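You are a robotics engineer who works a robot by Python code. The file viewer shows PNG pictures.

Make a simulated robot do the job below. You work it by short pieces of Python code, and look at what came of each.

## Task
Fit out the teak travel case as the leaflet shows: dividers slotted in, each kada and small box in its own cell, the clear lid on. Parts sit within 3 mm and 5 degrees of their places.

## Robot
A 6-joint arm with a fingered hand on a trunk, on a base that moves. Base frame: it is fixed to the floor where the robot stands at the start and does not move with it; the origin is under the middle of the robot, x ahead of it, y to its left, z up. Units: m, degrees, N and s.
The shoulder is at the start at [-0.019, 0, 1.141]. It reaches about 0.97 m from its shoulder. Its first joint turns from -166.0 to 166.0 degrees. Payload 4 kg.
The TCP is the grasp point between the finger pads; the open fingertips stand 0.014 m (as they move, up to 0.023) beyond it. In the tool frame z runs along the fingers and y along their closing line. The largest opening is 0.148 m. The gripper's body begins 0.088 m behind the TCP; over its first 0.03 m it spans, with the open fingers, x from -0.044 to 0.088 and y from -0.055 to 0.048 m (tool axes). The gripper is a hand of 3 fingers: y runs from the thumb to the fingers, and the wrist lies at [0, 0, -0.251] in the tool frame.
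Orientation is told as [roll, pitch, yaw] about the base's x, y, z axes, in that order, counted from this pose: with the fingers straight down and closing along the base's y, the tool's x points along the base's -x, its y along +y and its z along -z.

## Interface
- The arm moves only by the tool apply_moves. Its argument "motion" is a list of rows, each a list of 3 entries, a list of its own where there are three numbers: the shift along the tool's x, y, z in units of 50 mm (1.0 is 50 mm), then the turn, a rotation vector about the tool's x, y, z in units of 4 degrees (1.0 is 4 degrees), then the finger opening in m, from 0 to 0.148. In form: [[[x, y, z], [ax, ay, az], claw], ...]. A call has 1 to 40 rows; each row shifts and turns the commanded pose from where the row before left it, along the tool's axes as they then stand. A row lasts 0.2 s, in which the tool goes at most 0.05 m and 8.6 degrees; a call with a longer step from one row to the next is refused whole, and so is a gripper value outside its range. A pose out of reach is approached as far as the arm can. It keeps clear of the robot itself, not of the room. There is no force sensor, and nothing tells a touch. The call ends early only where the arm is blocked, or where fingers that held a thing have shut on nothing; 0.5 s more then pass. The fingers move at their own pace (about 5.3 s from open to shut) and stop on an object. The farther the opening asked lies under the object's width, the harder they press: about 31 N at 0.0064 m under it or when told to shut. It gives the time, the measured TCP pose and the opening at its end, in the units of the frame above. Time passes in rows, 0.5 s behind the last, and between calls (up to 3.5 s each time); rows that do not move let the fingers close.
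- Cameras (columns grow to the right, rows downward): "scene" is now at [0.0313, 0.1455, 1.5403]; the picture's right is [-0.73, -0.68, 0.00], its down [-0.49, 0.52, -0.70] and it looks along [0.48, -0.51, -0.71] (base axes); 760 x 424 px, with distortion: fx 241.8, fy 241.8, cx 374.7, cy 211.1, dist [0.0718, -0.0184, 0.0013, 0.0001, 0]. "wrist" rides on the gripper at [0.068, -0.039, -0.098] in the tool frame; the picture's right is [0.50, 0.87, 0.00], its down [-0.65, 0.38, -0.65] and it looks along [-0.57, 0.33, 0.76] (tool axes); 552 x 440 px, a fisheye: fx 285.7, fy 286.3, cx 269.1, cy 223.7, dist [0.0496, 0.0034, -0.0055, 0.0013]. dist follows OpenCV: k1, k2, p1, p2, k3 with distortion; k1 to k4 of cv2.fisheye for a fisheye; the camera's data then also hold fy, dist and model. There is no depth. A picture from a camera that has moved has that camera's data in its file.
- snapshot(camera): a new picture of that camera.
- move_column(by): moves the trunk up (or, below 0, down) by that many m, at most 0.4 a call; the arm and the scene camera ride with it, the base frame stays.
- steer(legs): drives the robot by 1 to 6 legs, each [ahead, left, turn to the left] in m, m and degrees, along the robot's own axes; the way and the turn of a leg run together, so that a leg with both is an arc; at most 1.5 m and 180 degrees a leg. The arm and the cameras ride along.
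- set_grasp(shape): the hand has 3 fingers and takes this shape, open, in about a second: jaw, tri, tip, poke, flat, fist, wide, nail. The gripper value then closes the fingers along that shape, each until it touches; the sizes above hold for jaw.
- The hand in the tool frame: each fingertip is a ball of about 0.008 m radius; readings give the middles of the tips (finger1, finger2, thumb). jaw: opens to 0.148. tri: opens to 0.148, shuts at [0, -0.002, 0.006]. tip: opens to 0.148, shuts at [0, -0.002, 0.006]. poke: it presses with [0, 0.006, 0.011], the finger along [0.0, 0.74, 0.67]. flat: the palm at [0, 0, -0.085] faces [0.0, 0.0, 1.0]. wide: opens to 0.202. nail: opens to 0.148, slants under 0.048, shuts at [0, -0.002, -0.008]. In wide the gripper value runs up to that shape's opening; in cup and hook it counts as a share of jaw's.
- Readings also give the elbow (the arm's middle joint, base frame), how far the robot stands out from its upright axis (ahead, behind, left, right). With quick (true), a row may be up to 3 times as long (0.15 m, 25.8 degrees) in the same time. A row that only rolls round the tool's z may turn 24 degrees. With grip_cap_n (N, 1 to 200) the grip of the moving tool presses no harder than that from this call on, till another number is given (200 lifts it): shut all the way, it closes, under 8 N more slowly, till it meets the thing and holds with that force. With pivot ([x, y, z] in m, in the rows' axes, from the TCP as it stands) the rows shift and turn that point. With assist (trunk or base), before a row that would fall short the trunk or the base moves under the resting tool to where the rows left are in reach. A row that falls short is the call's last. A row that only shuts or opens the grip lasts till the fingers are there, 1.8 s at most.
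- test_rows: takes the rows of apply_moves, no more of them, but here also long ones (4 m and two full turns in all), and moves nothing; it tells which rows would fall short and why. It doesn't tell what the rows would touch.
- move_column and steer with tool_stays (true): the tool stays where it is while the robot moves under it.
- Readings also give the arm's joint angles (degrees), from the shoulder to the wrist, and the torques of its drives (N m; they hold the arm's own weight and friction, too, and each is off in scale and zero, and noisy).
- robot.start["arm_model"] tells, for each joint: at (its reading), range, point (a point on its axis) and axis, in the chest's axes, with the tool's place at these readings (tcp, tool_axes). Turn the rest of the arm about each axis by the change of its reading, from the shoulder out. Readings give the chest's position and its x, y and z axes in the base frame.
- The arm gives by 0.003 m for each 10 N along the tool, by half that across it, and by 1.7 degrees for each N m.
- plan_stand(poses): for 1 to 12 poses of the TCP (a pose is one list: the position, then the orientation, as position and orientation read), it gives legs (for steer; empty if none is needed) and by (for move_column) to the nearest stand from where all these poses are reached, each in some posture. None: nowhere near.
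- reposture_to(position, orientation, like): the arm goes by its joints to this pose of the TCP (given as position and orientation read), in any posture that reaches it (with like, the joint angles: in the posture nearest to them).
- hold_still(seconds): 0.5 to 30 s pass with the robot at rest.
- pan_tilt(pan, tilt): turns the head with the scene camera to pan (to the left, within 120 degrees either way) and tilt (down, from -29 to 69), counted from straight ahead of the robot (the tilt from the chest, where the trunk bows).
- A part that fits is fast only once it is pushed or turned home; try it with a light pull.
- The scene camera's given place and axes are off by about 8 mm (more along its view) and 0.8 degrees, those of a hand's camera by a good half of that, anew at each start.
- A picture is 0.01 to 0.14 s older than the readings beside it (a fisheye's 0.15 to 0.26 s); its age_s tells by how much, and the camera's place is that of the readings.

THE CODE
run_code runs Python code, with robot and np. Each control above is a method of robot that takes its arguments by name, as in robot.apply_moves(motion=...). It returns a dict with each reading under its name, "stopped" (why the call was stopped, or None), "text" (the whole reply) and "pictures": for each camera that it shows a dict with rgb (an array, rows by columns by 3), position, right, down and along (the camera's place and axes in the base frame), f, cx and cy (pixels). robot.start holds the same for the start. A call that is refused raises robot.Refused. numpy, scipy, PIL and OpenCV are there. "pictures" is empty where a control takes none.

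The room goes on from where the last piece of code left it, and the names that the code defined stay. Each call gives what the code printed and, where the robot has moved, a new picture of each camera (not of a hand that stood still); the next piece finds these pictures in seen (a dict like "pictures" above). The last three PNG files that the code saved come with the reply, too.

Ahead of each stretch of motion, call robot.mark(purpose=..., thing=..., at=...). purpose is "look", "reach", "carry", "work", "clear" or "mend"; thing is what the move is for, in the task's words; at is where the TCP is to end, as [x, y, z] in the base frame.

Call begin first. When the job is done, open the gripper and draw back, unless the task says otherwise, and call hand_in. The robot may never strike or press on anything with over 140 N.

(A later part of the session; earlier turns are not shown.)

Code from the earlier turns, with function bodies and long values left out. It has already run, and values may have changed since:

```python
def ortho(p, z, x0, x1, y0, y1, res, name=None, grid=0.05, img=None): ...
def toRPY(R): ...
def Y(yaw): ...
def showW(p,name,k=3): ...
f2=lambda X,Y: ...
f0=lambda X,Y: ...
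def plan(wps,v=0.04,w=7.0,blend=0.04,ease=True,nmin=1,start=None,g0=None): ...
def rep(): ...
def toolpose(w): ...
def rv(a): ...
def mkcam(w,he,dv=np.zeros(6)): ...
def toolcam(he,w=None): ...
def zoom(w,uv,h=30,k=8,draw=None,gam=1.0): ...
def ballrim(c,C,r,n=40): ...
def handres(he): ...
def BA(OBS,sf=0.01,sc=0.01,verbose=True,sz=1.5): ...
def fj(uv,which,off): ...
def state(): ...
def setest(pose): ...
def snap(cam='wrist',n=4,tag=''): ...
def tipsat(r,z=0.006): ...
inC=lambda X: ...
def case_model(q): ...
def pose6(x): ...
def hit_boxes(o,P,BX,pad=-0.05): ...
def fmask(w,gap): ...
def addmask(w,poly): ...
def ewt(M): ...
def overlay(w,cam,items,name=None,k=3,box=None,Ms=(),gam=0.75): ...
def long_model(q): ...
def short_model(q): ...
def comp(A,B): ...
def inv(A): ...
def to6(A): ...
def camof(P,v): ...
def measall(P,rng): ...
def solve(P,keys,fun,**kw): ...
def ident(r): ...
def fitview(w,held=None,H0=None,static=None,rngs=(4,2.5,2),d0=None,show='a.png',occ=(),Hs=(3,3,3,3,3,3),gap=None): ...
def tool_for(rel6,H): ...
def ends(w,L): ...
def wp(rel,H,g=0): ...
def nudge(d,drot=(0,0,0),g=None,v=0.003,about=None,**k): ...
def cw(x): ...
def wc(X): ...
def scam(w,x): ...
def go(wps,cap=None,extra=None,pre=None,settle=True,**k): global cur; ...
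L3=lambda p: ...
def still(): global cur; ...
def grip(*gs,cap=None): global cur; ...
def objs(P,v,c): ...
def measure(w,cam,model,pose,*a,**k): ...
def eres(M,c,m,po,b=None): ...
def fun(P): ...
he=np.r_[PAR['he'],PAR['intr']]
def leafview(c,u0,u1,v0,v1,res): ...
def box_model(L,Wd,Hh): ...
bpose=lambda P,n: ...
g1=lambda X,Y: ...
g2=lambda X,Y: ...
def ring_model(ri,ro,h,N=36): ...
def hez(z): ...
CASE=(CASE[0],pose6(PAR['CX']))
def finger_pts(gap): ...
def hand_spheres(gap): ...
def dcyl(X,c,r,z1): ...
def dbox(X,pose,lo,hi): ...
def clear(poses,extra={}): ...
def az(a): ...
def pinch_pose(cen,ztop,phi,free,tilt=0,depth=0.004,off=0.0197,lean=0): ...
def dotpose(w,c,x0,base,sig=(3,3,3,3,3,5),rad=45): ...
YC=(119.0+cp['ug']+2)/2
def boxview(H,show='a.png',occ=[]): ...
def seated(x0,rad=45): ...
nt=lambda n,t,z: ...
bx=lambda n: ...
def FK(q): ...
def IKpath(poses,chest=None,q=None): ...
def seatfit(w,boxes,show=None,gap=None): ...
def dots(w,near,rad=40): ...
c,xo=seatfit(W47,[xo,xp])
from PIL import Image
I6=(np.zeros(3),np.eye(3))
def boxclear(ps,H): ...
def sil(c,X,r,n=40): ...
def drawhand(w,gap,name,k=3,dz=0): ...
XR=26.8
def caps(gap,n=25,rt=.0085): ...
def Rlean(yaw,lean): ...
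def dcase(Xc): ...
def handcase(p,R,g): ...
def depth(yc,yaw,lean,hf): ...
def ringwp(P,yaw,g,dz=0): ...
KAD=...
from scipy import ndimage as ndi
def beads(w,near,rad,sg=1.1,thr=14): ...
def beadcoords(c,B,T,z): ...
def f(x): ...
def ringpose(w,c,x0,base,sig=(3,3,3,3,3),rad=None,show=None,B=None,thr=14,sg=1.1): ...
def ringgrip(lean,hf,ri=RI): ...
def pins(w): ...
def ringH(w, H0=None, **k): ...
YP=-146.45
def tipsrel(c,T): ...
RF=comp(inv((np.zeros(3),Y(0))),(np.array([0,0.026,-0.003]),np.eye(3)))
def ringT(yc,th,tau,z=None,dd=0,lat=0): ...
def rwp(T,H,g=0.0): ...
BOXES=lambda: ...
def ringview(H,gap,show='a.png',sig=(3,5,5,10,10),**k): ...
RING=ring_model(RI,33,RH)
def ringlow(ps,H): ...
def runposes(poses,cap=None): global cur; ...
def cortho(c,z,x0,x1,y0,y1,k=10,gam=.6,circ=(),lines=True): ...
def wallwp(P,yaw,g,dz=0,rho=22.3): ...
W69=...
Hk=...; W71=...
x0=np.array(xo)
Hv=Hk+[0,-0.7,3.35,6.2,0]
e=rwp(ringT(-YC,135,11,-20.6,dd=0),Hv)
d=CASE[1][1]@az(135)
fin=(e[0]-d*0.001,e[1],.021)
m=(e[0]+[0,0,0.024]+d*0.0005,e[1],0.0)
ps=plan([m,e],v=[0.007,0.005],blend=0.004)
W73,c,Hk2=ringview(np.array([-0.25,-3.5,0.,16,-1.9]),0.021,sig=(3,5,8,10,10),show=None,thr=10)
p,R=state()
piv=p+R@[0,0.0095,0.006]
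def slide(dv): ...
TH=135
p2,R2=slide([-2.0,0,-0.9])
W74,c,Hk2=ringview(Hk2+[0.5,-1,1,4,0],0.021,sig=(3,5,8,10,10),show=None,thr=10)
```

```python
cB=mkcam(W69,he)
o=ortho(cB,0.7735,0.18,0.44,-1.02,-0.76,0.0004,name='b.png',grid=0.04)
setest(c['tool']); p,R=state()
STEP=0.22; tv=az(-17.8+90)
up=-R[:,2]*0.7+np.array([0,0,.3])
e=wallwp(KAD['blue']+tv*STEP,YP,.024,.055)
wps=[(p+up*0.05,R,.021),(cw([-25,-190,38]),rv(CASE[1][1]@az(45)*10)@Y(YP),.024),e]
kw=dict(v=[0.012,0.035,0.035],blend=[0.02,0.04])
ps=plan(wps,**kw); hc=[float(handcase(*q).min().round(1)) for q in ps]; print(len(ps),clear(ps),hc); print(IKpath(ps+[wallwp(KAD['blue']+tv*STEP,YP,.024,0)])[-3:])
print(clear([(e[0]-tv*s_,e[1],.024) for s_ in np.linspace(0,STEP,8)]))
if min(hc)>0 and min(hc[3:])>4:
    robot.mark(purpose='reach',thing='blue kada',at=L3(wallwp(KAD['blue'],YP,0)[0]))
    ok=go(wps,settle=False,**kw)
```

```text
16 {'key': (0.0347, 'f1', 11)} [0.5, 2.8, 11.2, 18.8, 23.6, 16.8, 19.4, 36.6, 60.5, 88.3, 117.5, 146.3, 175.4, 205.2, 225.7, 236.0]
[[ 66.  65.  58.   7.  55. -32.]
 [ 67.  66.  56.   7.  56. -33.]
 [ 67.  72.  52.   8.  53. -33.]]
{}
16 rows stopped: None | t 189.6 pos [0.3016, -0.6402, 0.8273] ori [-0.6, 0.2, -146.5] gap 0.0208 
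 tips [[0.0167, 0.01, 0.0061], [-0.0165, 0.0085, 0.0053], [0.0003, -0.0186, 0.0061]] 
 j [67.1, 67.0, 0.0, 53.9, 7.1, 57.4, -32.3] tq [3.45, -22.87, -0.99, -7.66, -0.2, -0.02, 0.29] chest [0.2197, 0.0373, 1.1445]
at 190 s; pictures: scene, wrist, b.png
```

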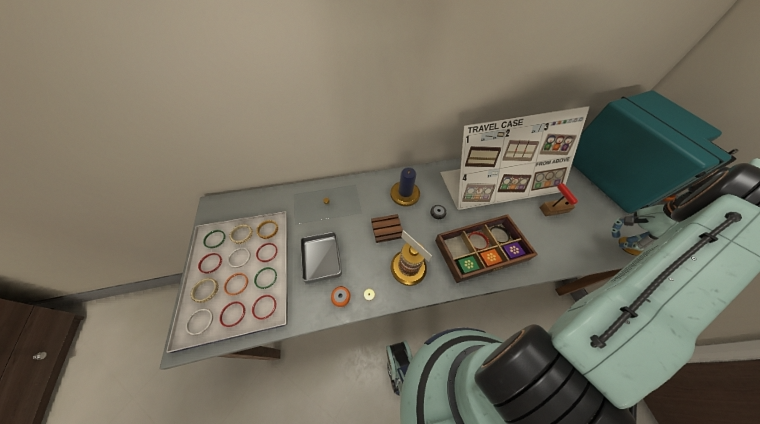

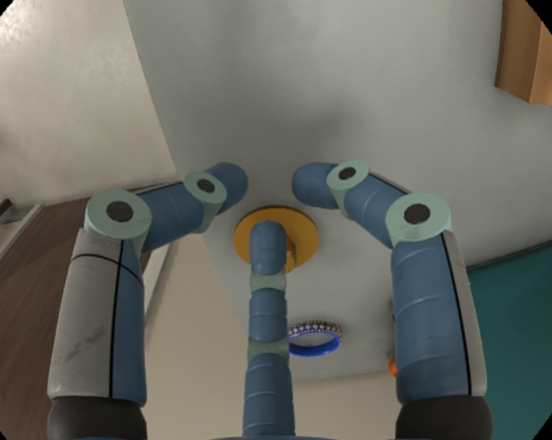

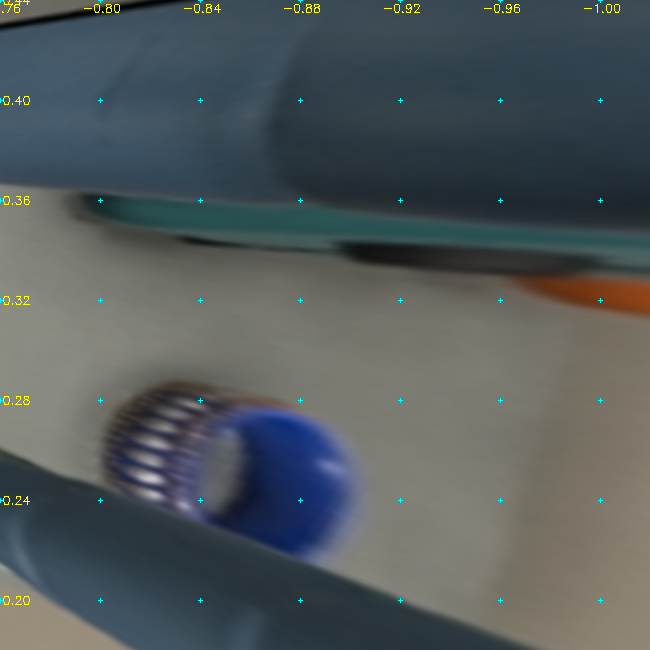

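```python
robot.mark(purpose='reach',thing='blue kada',at=L3(wallwp(KAD['blue'],YP,0)[0]))
cur=robot.steer(legs=[[0,-STEP,0]]); rep(); print(cur['text'][:900])
W75=snap(n=3); c=mkcam(W75,he); print(c['tool'][0])
overlay(W75,c,[(RING,(KAD['blue'],np.eye(3)),(0,255,255))],'a.png');
```

```text
stopped: None | t 192.2 pos [0.2333, -0.8503, 0.8279] ori [-0.6, 0.2, -146.5] gap 0.0208 
 tips [[0.0167, 0.01, 0.0061], [-0.0165, 0.0085, 0.0053], [0.0003, -0.0186, 0.0061]] 
 j [67.0, 66.8, 0.0, 54.2, 7.1, 57.2, -32.3] tq [2.76, -22.29, -0.85, -7.18, -0.25, -0.01, 0.31] chest [0.1519, -0.1719, 1.144]
time_s: 192.2
position: [0.2333, -0.8503, 0.8279]
orientation: [-0.6, 0.2, -146.5]
finger_gap: 0.0208
shape: jaw
fingertips: [[0.0167, 0.01, 0.0061], [-0.0165, 0.0085, 0.0053], [0.0003, -0.0186, 0.0061]]
joint angles: [67.0, 66.8, 0.0, 54.2, 7.1, 57.2, -32.3]
joint torques: [2.76, -22.29, -0.85, -7.18, -0.25, -0.01, 0.31]
elbow: [0.2233, -0.5418, 1.2377]
trunk travel left (down, up): [-0.289, 0.028]
robot x, y, heading: [0.1973, -0.1879, -18.2]
stands out: [0.297, 0.266, 0.346, 0.68]
chest position: [0.1519, -0.1719, 1.144]
chest axes: [[0.9452, -0.3057, -0.115], [0.3076, 0.9515, -0.0006], [0.1096, -0.0348, 0.9934]]
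head pan, tilt: [-10.1, 58.0]
[ 0.2334 -0.8502  0.8281]
at 192 s; pictures: scene, wrist, a.png
```

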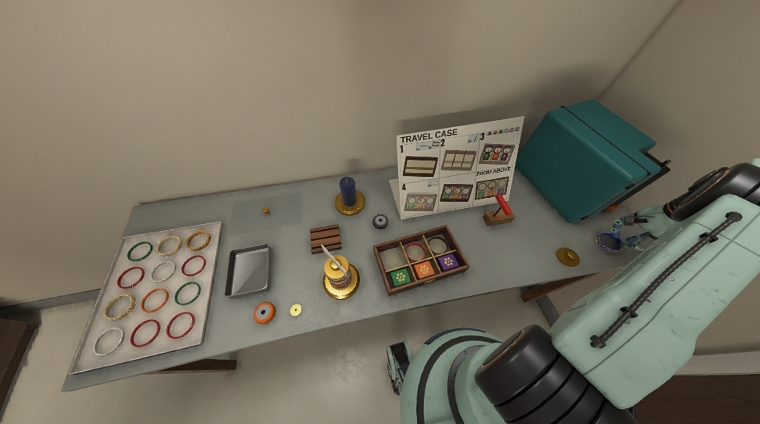

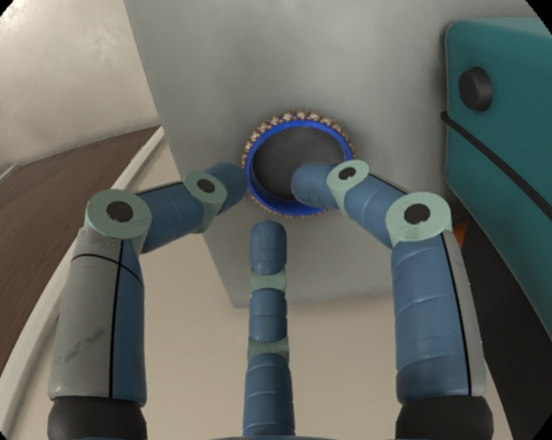

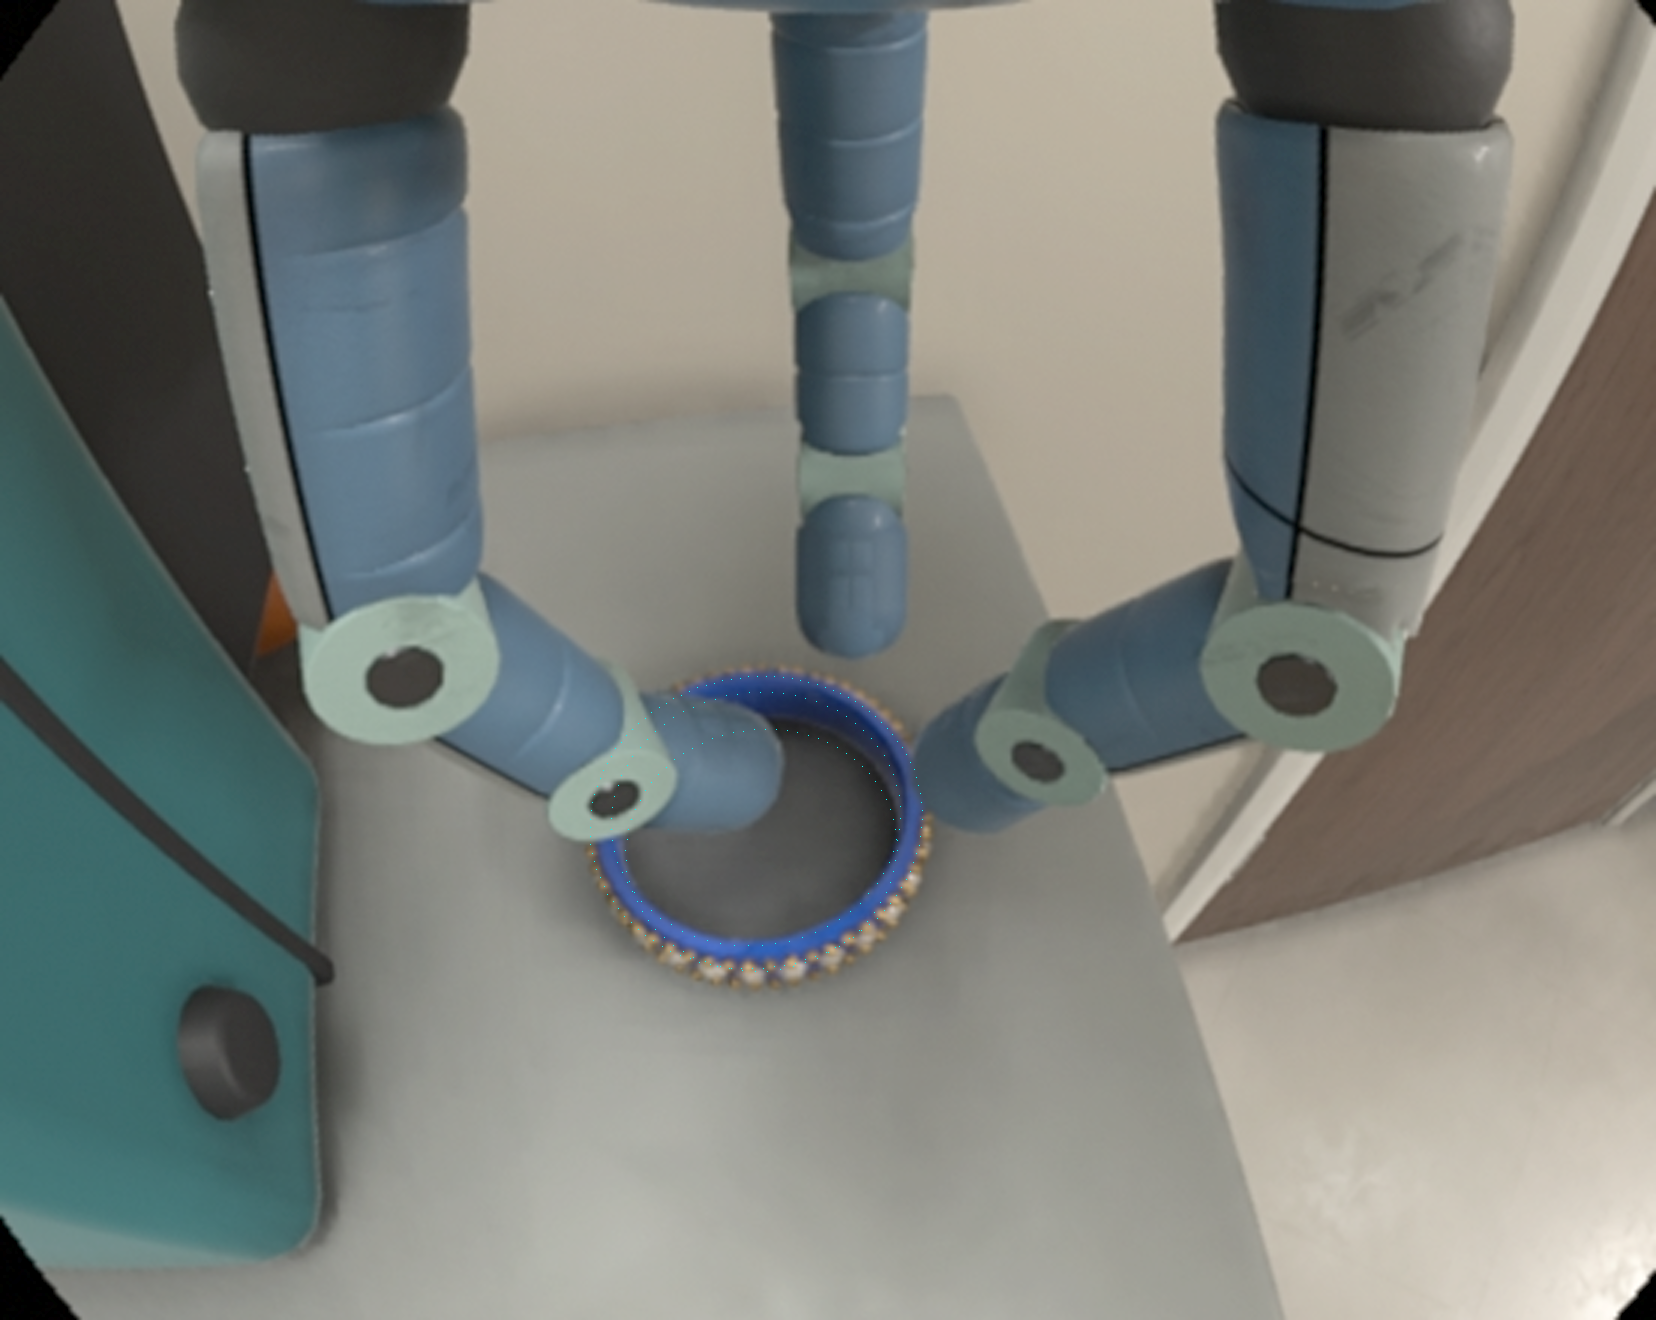

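```python
def beads(w,near,rad,sg=1.1,thr=14):
    im=w['rgb'].astype(np.float32); R_,G_,B_=im[...,0],im[...,1],im[...,2]
    y=(R_-B_) if BLUE[0] else np.minimum(G_-B_,R_-B_); y=np.maximum(y,0)
    s=ndi.gaussian_filter(y,sg); d=s-ndi.gaussian_filter(y,sg*2.5)
    m=(d==ndi.maximum_filter(d,3))&(s>thr)&(d>3)
    out=[]
    for v,u in zip(*np.nonzero(m)):
        if np.hypot(u-near[0],v-near[1])<rad and 0<u<551 and 0<v<439:
            du=(d[v,u-1]-d[v,u+1])/(2*(d[v,u-1]-2*d[v,u]+d[v,u+1])); dv=(d[v-1,u]-d[v+1,u])/(2*(d[v-1,u]-2*d[v,u]+d[v+1,u]))
            out.append((u+du,v+dv))
    return np.array(out)
BLUE=[True]
xb=ringpose(W75,c,np.r_[KAD['blue']*1000,0,0],I6,sig=(4,4,1.5,.1,.1),show='a.png',sg=.9,thr=12)
S1=snap('scene',n=8)
```

```text
beads 55 / 55 rms 0.18 ring [ 245.2  -866.96  779.63   -0.23    0.03] +- [0.05 0.06 0.14 0.09 0.09]
at 192 s; pictures: a.png
```

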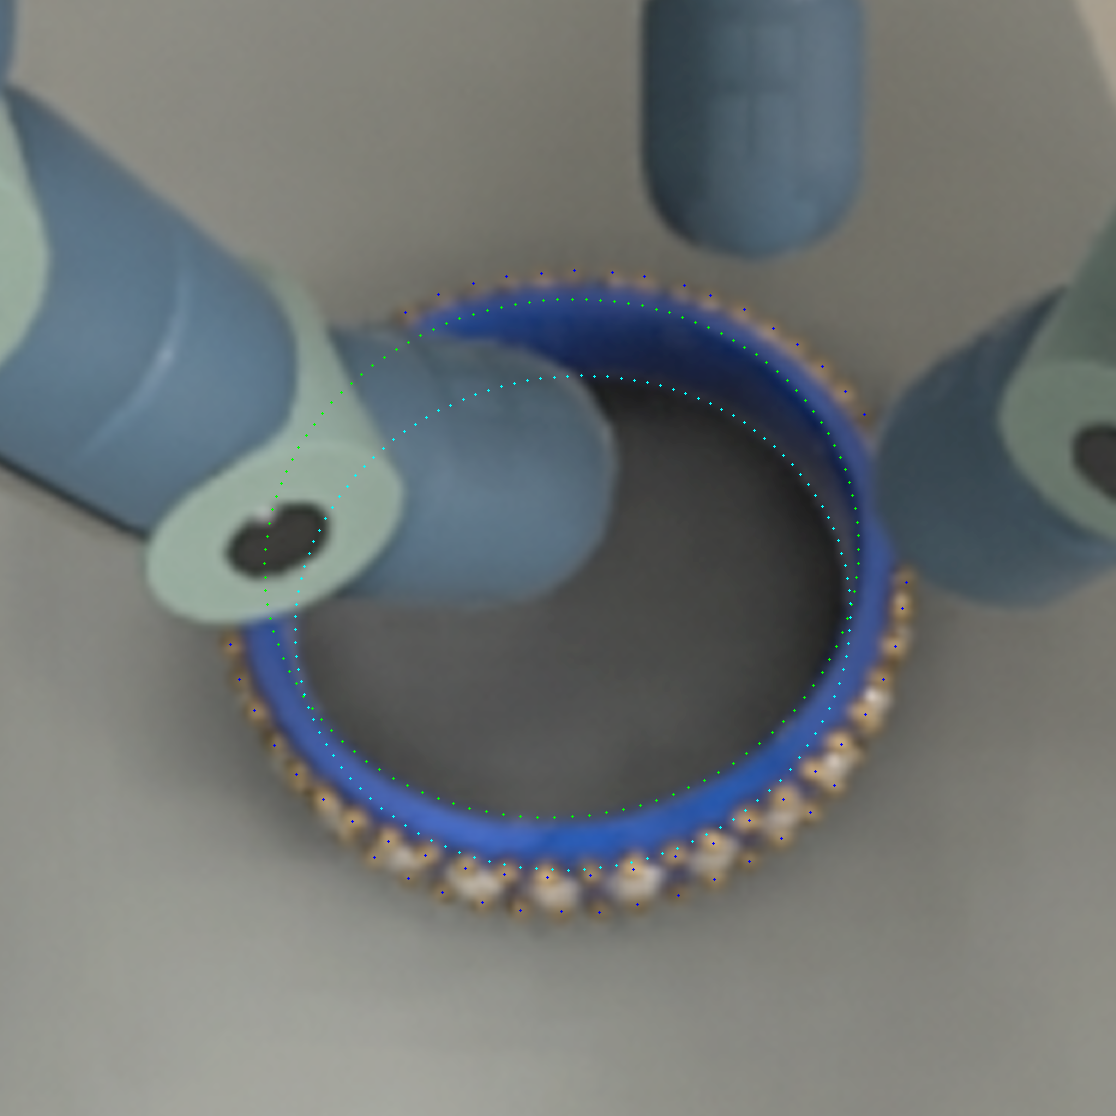

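```python
RB=34.3; xb=ringpose(W75,c,[245,-868.5,776,0,0],I6,sig=(4,4,1.5,.1,.1),sg=.9,thr=12); RB=33.55
KAD['blue']=xb[:3]/1000; c75=c; setest(c['tool'])
robot.mark(purpose='reach',thing='blue kada',at=L3(wallwp(KAD['blue'],YP,0,.002)[0]))
ok=go([wallwp(KAD['blue'],YP,.0245,.018)],settle=False,v=0.011); still()
W76=snap(n=3); c=mkcam(W76,he)
for RB in (34.3,33.9,33.55):
    ringpose(W75,c75,xb,I6,sig=(4,4,2.5,.1,.1),sg=.9,thr=12)
    xb2=ringpose(W76,c,xb,I6,sig=(4,4,2.5,.1,.1),show='a.png',thr=12)
```

```text
beads 55 / 55 rms 0.18 ring [ 244.77 -868.71  776.56   -0.22    0.01] +- [0.05 0.06 0.14 0.09 0.09]
6 rows stopped: None | t 193.7 pos [0.2318, -0.8491, 0.7935] ori [0.0, -0.1, -146.5] gap 0.0225 
 tips [[0.0167, 0.01, 0.0061], [-0.0185, 0.0099, 0.0064], [0.0002, -0.0198, 0.0059]] 
 j [66.8, 69.9, 0.0, 53.7, 7.5, 54.1, -32.5] tq [2.9, -23.34, -0.82, -7.09, -0.15, -0.02, 0.28] chest [0.1515, -0.173, 1.1444]
beads 55 / 55 rms 0.16 ring [ 244.74 -868.76  776.39   -0.41    0.03] +- [0.05 0.06 0.14 0.09 0.09]
beads 47 / 47 rms 0.15 ring [ 243.49 -869.85  773.9    -0.39    0.09] +- [0.05 0.07 0.12 0.09 0.09]
beads 55 / 55 rms 0.16 ring [ 244.98 -867.81  778.07   -0.42    0.03] +- [0.05 0.06 0.14 0.09 0.09]
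beads 47 / 47 rms 0.16 ring [ 243.71 -868.89  775.19   -0.4     0.08] +- [0.05 0.07 0.11 0.09 0.09]
beads 55 / 55 rms 0.17 ring [ 245.19 -866.98  779.53   -0.42    0.03] +- [0.05 0.06 0.14 0.09 0.09]
beads 47 / 47 rms 0.17 ring [ 243.91 -868.04  776.33   -0.4     0.08] +- [0.05 0.07 0.11 0.09 0.09]
at 194 s; pictures: scene, wrist, a.png
```

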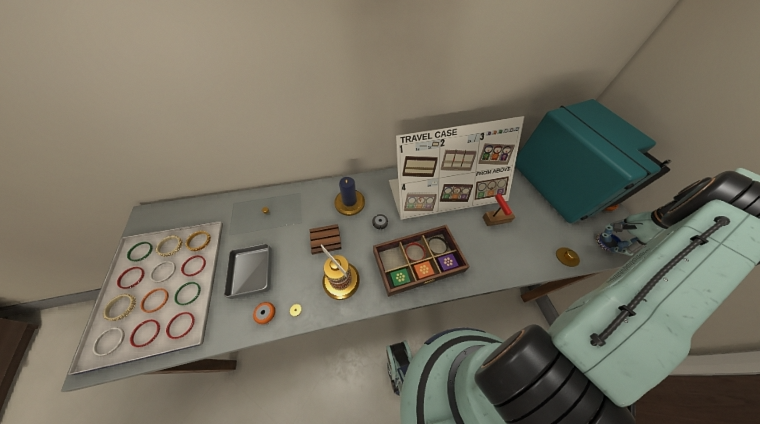

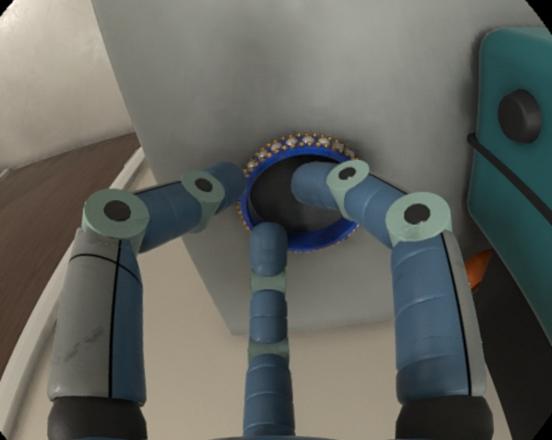

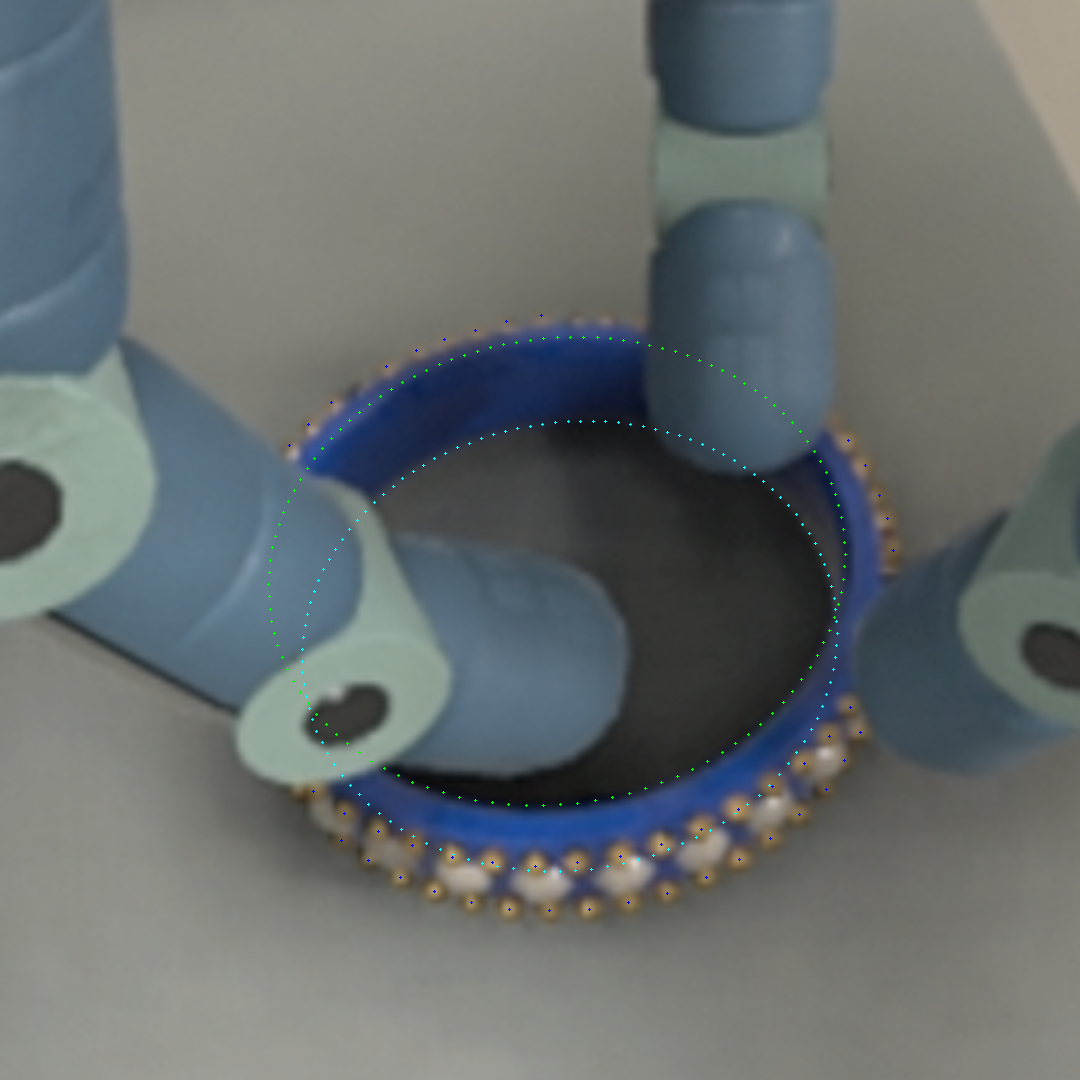

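```python
RB=33.9; xb=ringpose(W76,c,xb,I6,sig=(4,4,2.5,.1,.1),thr=12)
KAD['blue']=xb[:3]/1000; setest(c['tool'])
robot.mark(purpose='reach',thing='blue kada',at=L3(wallwp(KAD['blue'],YP,0)[0]))
ok=go([wallwp(KAD['blue'],YP,.0245,.0024)],settle=False,v=0.006)
p,R=wallwp(KAD['blue'],YP,.024,.0024)[:2]; setest((p,R))
runposes([(p+[0,0,-.0011*i]+az(YP-90)*0.001*i,R,0.0) for i in (1,2,3)],cap=3)
grip(0.0,cap=12)
W77=snap(n=3); c=mkcam(W77,he)
Hb=ringH(W77,[0,0,3.3,0.5,-1],sig=(3,5,3,4,4),show='a.png',thr=12); print(tipsrel(c,comp(comp(c['tool'],RF),pose6(np.r_[Hb,0]))))
```

```text
beads 47 / 47 rms 0.16 ring [ 243.71 -868.89  775.19   -0.4     0.08] +- [0.05 0.07 0.11 0.09 0.09]
5 rows stopped: None | t 195.7 pos [0.2304, -0.8504, 0.7795] ori [0.0, -0.1, -146.5] gap 0.0236 
 tips [[0.0165, 0.0104, 0.0058], [-0.016, 0.0107, 0.0061], [0.0, -0.0214, 0.006]] 
 j [66.8, 71.7, 0.0, 52.5, 7.6, 53.4, -32.7] tq [3.33, -20.94, -0.93, -6.53, -0.08, 0.09, 0.21] chest [0.1515, -0.1729, 1.1444]
stopped: None | t 196.8 pos [0.2311, -0.8478, 0.7752] ori [0.0, -0.1, -146.5] gap 0.0131 
 tips [[0.0068, 0.004, 0.0062], [-0.0076, 0.0038, 0.0052], [0.0, -0.0214, 0.006]] 
 j [66.9, 71.8, 0.0, 53.1, 7.7, 52.8, -32.8] tq [3.08, -20.34, -1.33, -5.71, -0.15, 0.06, 0.27] chest [0.1515, -0.1729, 1.1444]
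stopped: None | t 197.5 pos [0.2302, -0.848, 0.7746] ori [0.0, -0.1, -146.5] gap 0.0094 
 tips [[0.0042, 0.0007, 0.0042], [-0.006, 0.0019, 0.005], [0.0002, -0.0158, 0.0048]] 
 j [66.9, 71.8, 0.0, 53.2, 7.7, 52.7, -32.8] tq [3.38, -21.23, -1.31, -7.15, -0.19, 0.09, 0.26] chest [0.1515, -0.1729, 1.1443]
beads 41 / 45 rms 0.14 ring [ 0.72 -1.86  3.32  0.52 -1.37] +- [0.08 0.08 0.15 0.19 0.22]
[[24.0, -4.2], [22.9, -5.2], [40.0, -4.7]]
at 197 s; pictures: scene, wrist, a.png
```

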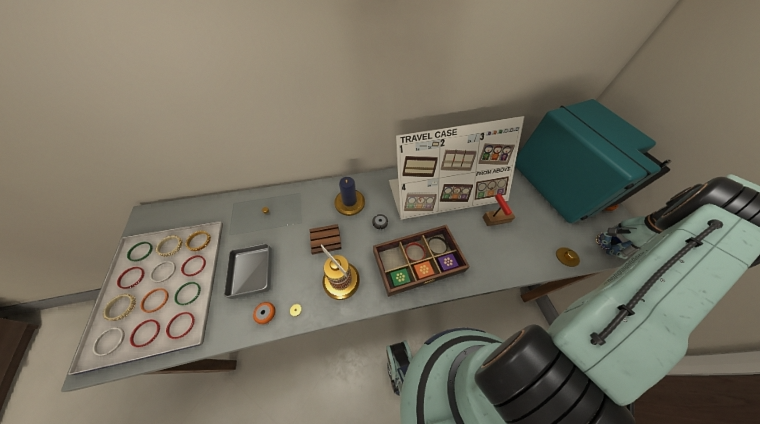

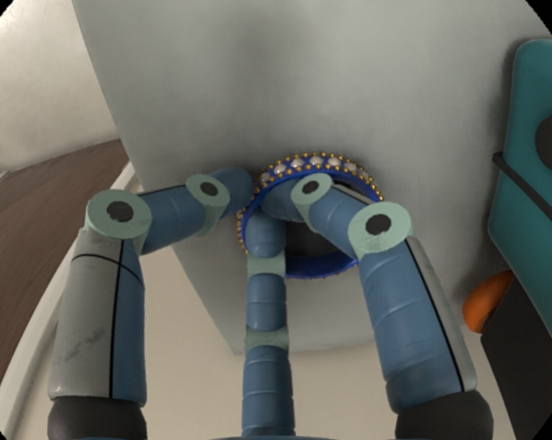

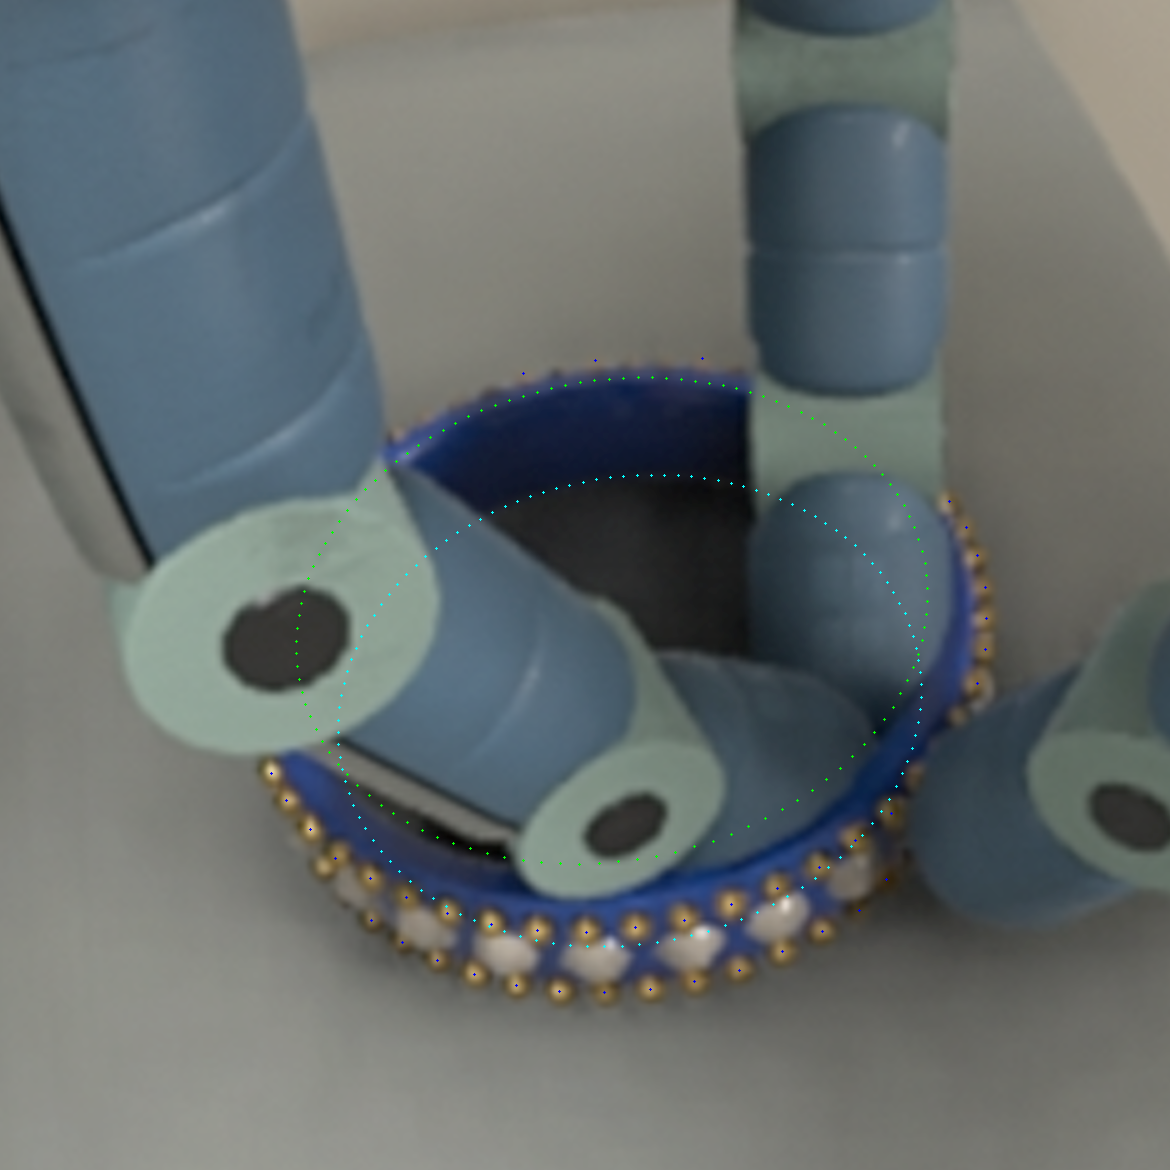

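```python
setest(c['tool']); p,R=state(); TH=-135
Hb0=Hb+[0,0,-0.6,-1,0]
e=rwp(ringT(YC,TH,16,21),Hb0); m=rwp(ringT(YC,TH,15,34),Hb0); print(toRPY(e[1]))
wps=[(p+[0,0,0.05],R,0.0),(nt(0.48,-0.62,0.842),Y(-135),0.0),(nt(0.505,-0.30,0.848),Y(-85),0.0),m,e]
kw=dict(v=[0.011,0.03,0.036,0.032,0.008],blend=[0.025,0.05,0.06,0.02])
ps=plan(wps,**kw); rl=ringlow(ps,Hb0); cl=clear(ps); print(len(ps),cl,rl); print(IKpath(ps+[rwp(ringT(YC,TH,16),Hb0)])[::3])
if min(rl[:-3])>7 and all(v[0]>.02 for v in cl.values()):
    robot.mark(purpose='carry',thing='blue kada',at=L3(rwp(ringT(YC,TH,16),Hb0)[0]))
    ok=go(wps,settle=False,**kw); still()
    W78,c,Hb=ringview(Hb0,0.006,thr=12)
```

```text
[-15.5241   1.2818 -56.8172]
29 {} [467.0, 467.0, 467.0, 466.3, 462.5, 440.5, 410.5, 380.3, 350.2, 314.5, 277.3, 240.3, 203.3, 166.4, 129.7, 93.4, 58.2, 28.8, 22.8, 22.4, 25.2, 26.3, 27.7, 23.6, 23.0, 18.4, 12.3, 9.2, 8.0]
[[ 67.  71.  54.   8.  53. -33.]
 [ 67.  68.  56.   8.  54. -33.]
 [ 65.  57.  74.   8.  46. -38.]
 [ 61.  46.  96.  10.  35. -46.]
 [ 53.  38. 115.  13.  24. -59.]
 [ 43.  31. 129.  17.  16. -70.]
 [ 27.  27. 138.  11.  10. -63.]
 [  7.  27. 138. -16.  14. -27.]
 [-11.  29. 131. -19.  24. -18.]
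 [-18.  33. 125. -19.  30. -16.]]
29 rows stopped: None | t 203.8 pos [0.5146, -0.2104, 0.8375] ori [-15.1, 1.3, -56.6] gap 0.0096 
 tips [[0.0042, 0.0007, 0.0042], [-0.006, 0.0019, 0.005], [0.0001, -0.0149, 0.0048]] 
 j [-18.1, 33.5, 0.0, 125.7, -19.1, 29.3, -15.4] tq [0.04, -14.22, -1.09, -3.35, -0.31, 0.14, 0.23] chest [0.1515, -0.173, 1.1444]
beads 49 / 106 rms 0.22 ring [ 0.43 -1.19  3.16  0.42 -0.85] +- [0.08 0.07 0.15 0.16 0.18]
d [-0.74 -0.86 -0.54 -0.29 -0.52  0.06] +- [0.06 0.04 0.08 0.03 0.07 0.02] n [708, 205, 61, 77] mad [0.23, 0.28, 0.63, 0.26]
ring top centre [28.5 84.4 21.7] far low edge [ 48.6 104.6  -0.1] near low edge [ 3.5 59.3 16.3] tilt 14.4 
 tips [array([ 8. , 70.5, 23.7]), array([15.8, 63.9, 22.5]), array([ 0.1, 56.8, 27.1])]
at 204 s; pictures: scene, wrist, a.png
```

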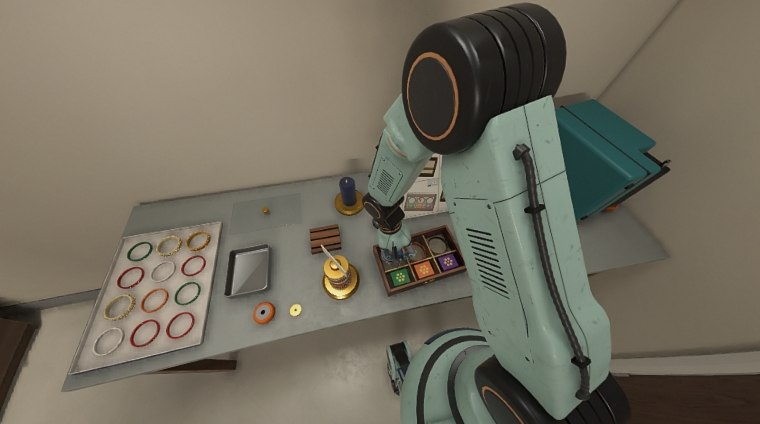

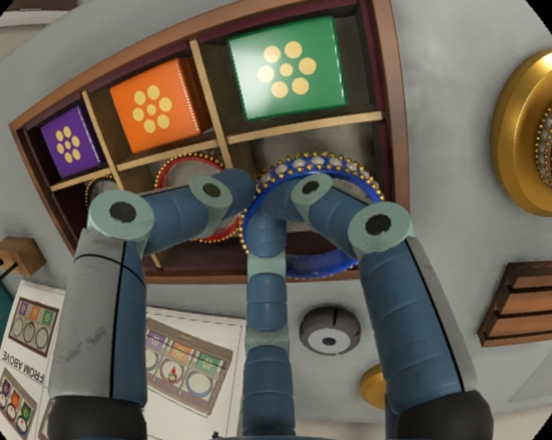

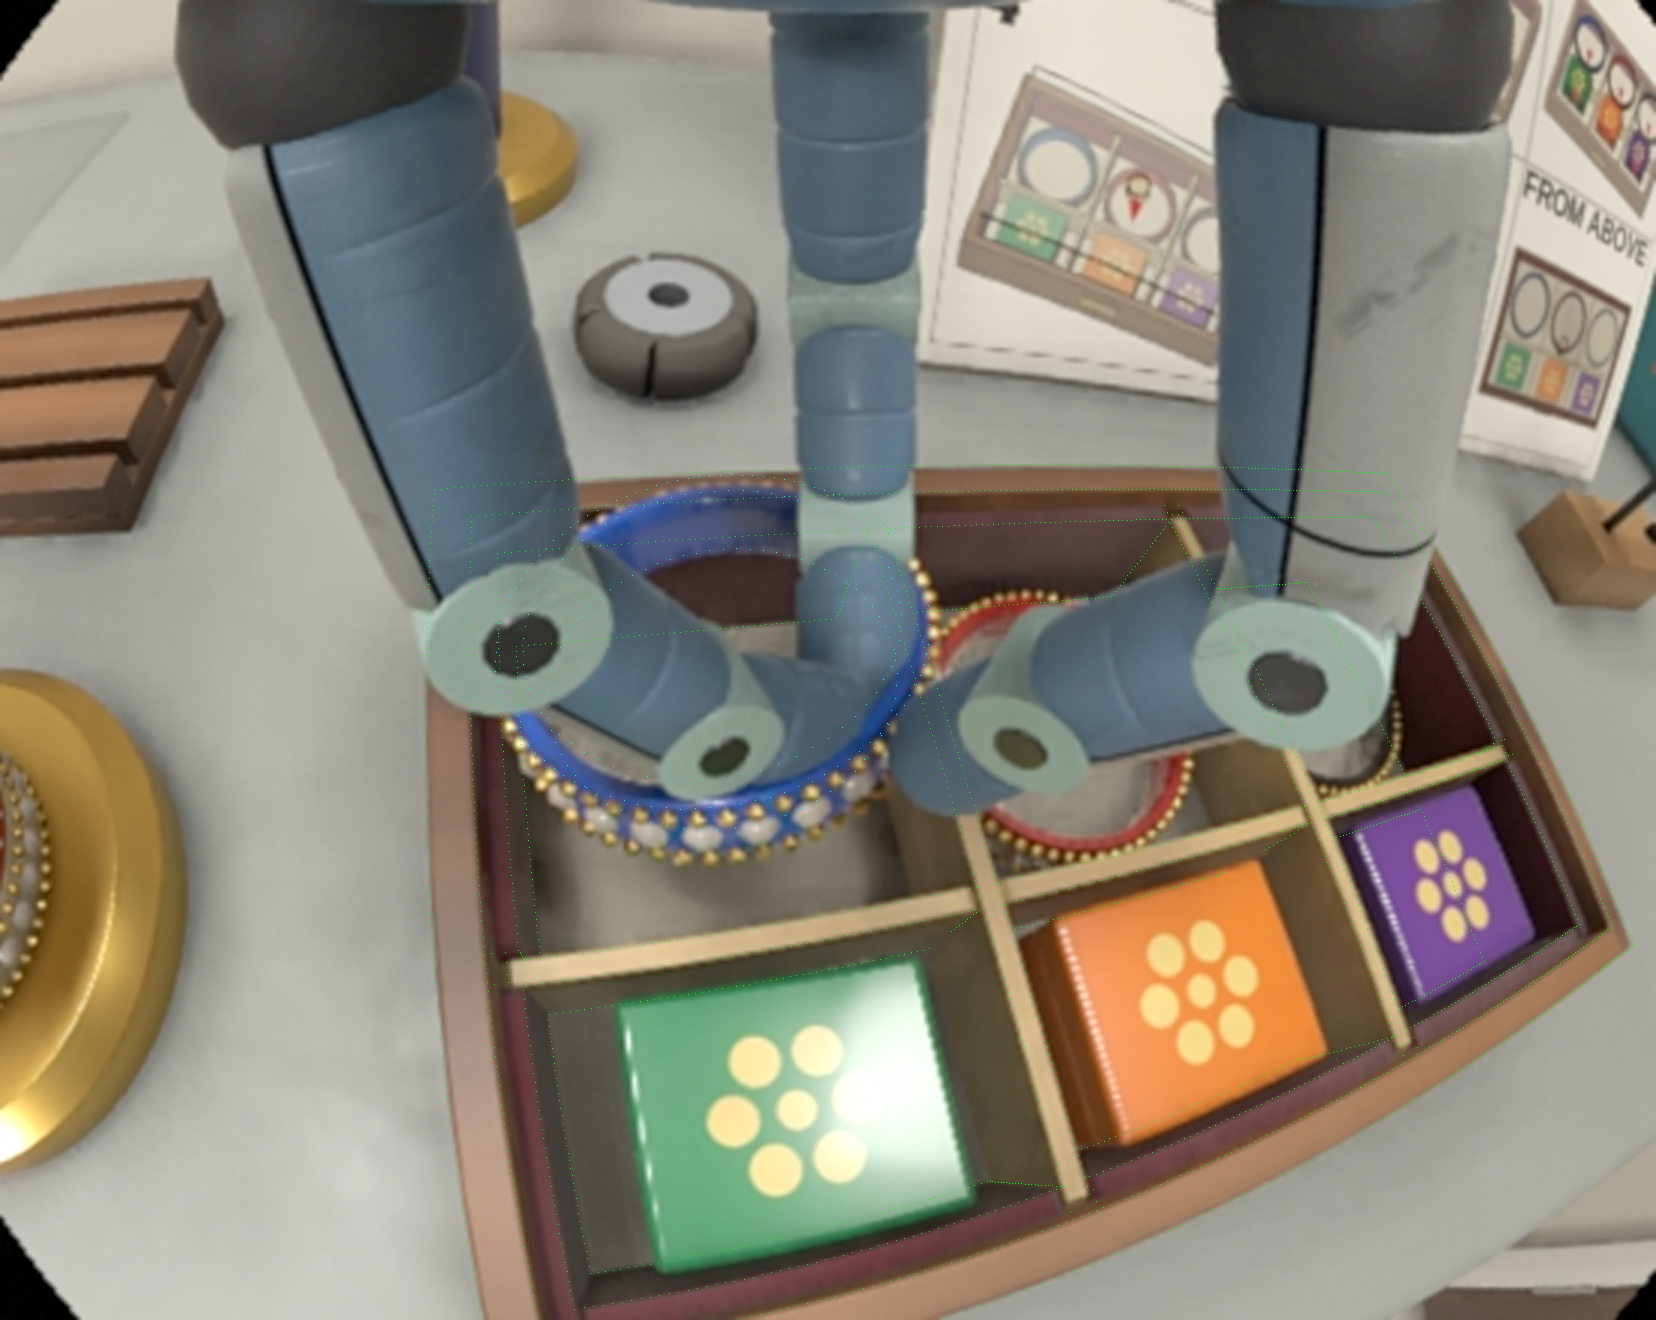

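```python
setest(c['tool'])
a=8.0; Hv=Hb+[0,-5*np.sin(np.radians(a))-.3,31*np.sin(np.radians(a)),a,0]
e=rwp(ringT(YC,TH,10.5,-21.0,dd=1.0),Hv); print(toRPY(e[1]))
d=CASE[1][1]@az(TH)
fin=(e[0],e[1],.021)
print(handcase(*fin),[(wc(fin[0]+fin[1]@F[3])-[XR,YC,0]).round(1).tolist() for F in finger_pts(.021)])
m=(e[0]+[0,0,0.027]-d*0.0008,e[1],0.0)
ps=plan([m,e],v=[0.007,0.005],blend=0.004); rl=ringlow(ps,Hb); print(rl)
if handcase(*fin).min()>-0.4 and min(rl[:-4])>2:
    ok=go([m,e],settle=False,v=[0.007,0.005],blend=0.004); still()
    W79,c,Hb2=ringview(Hv,0.006,thr=12)
    print(handcase(*c['tool'],.021),[(wc(c['tool'][0]+c['tool'][1]@F[3])-[XR,YC,0]).round(1).tolist() for F in finger_pts(.021)])
```

```text
[-18.9246   0.7629 -56.7253]
[ 1.3491  0.8661 -0.8823] [[-22.4, 1.4, -26.0], [0.5, -21.7, -26.5], [-29.8, -29.0, -17.1]]
[7.0, 4.8, 5.7, 3.6, 3.6, 3.7, 3.6, 0.5, -3.4, -3.1, -3.1]
at 204 s; pictures: none, as the robot has not moved
```

```python
e=rwp(ringT(YC,TH,10.5,-21.0,dd=0.1,lat=0.4),Hv)
fin=(e[0],e[1],.021)
print(handcase(*fin),[(wc(fin[0]+fin[1]@F[3])-[XR,YC,0]).round(1).tolist() for F in finger_pts(.021)])
m=(e[0]+[0,0,0.027]-d*0.0003,e[1],0.0)
if handcase(*fin).min()>-0.4:
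    ok=go([m,e],settle=False,v=[0.007,0.005],blend=0.004); still()
    W79,c,Hb2=ringview(Hv,0.006,thr=12)
    print(handcase(*c['tool'],.021),[(wc(c['tool'][0]+c['tool'][1]@F[3])-[XR,YC,0]).round(1).tolist() for F in finger_pts(.021)])
```

```text
[1.0614 0.1345 0.0294] [[-21.5, 1.7, -26.0], [1.4, -21.4, -26.5], [-28.9, -28.7, -17.1]]
11 rows stopped: None | t 206.6 pos [0.5152, -0.2123, 0.7933] ori [-19.6, 1.2, -56.7] gap 0.0099 
 tips [[0.0042, 0.0007, 0.0042], [-0.006, 0.0019, 0.005], [0.0007, -0.0157, 0.005]] 
 j [-19.0, 42.1, 0.0, 120.7, -22.9, 30.4, -10.5] tq [-0.29, -15.04, -0.89, -2.6, -0.16, 0.22, 0.19] chest [0.1515, -0.173, 1.1444]
beads 45 / 134 rms 0.17 ring [ 0.47 -2.79  7.02  7.83 -0.56] +- [0.08 0.07 0.14 0.18 0.22]
d [-0.12 -1.   -0.27 -0.14 -0.57  0.05] +- [0.02 0.02 0.04 0.02 0.03 0.02] n [700, 237, 69, 120] mad [0.2, 0.14, 0.51, 0.46]
ring top centre [ 28.5  82.  -19.4] far low edge [ 49.3 103.  -39.6] near low edge [  3.6  57.2 -26.6] tilt 11.3 
 tips [array([  8.2,  68.4, -19.7]), array([ 16. ,  61.8, -21. ]), array([ -0.5,  54.8, -15.1])]
[2.1482 1.3789 0.0587] [[-21.8, 1.7, -24.1], [1.2, -21.4, -24.5], [-29.1, -28.7, -15.1]]
at 207 s; pictures: scene, wrist, a.png
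```

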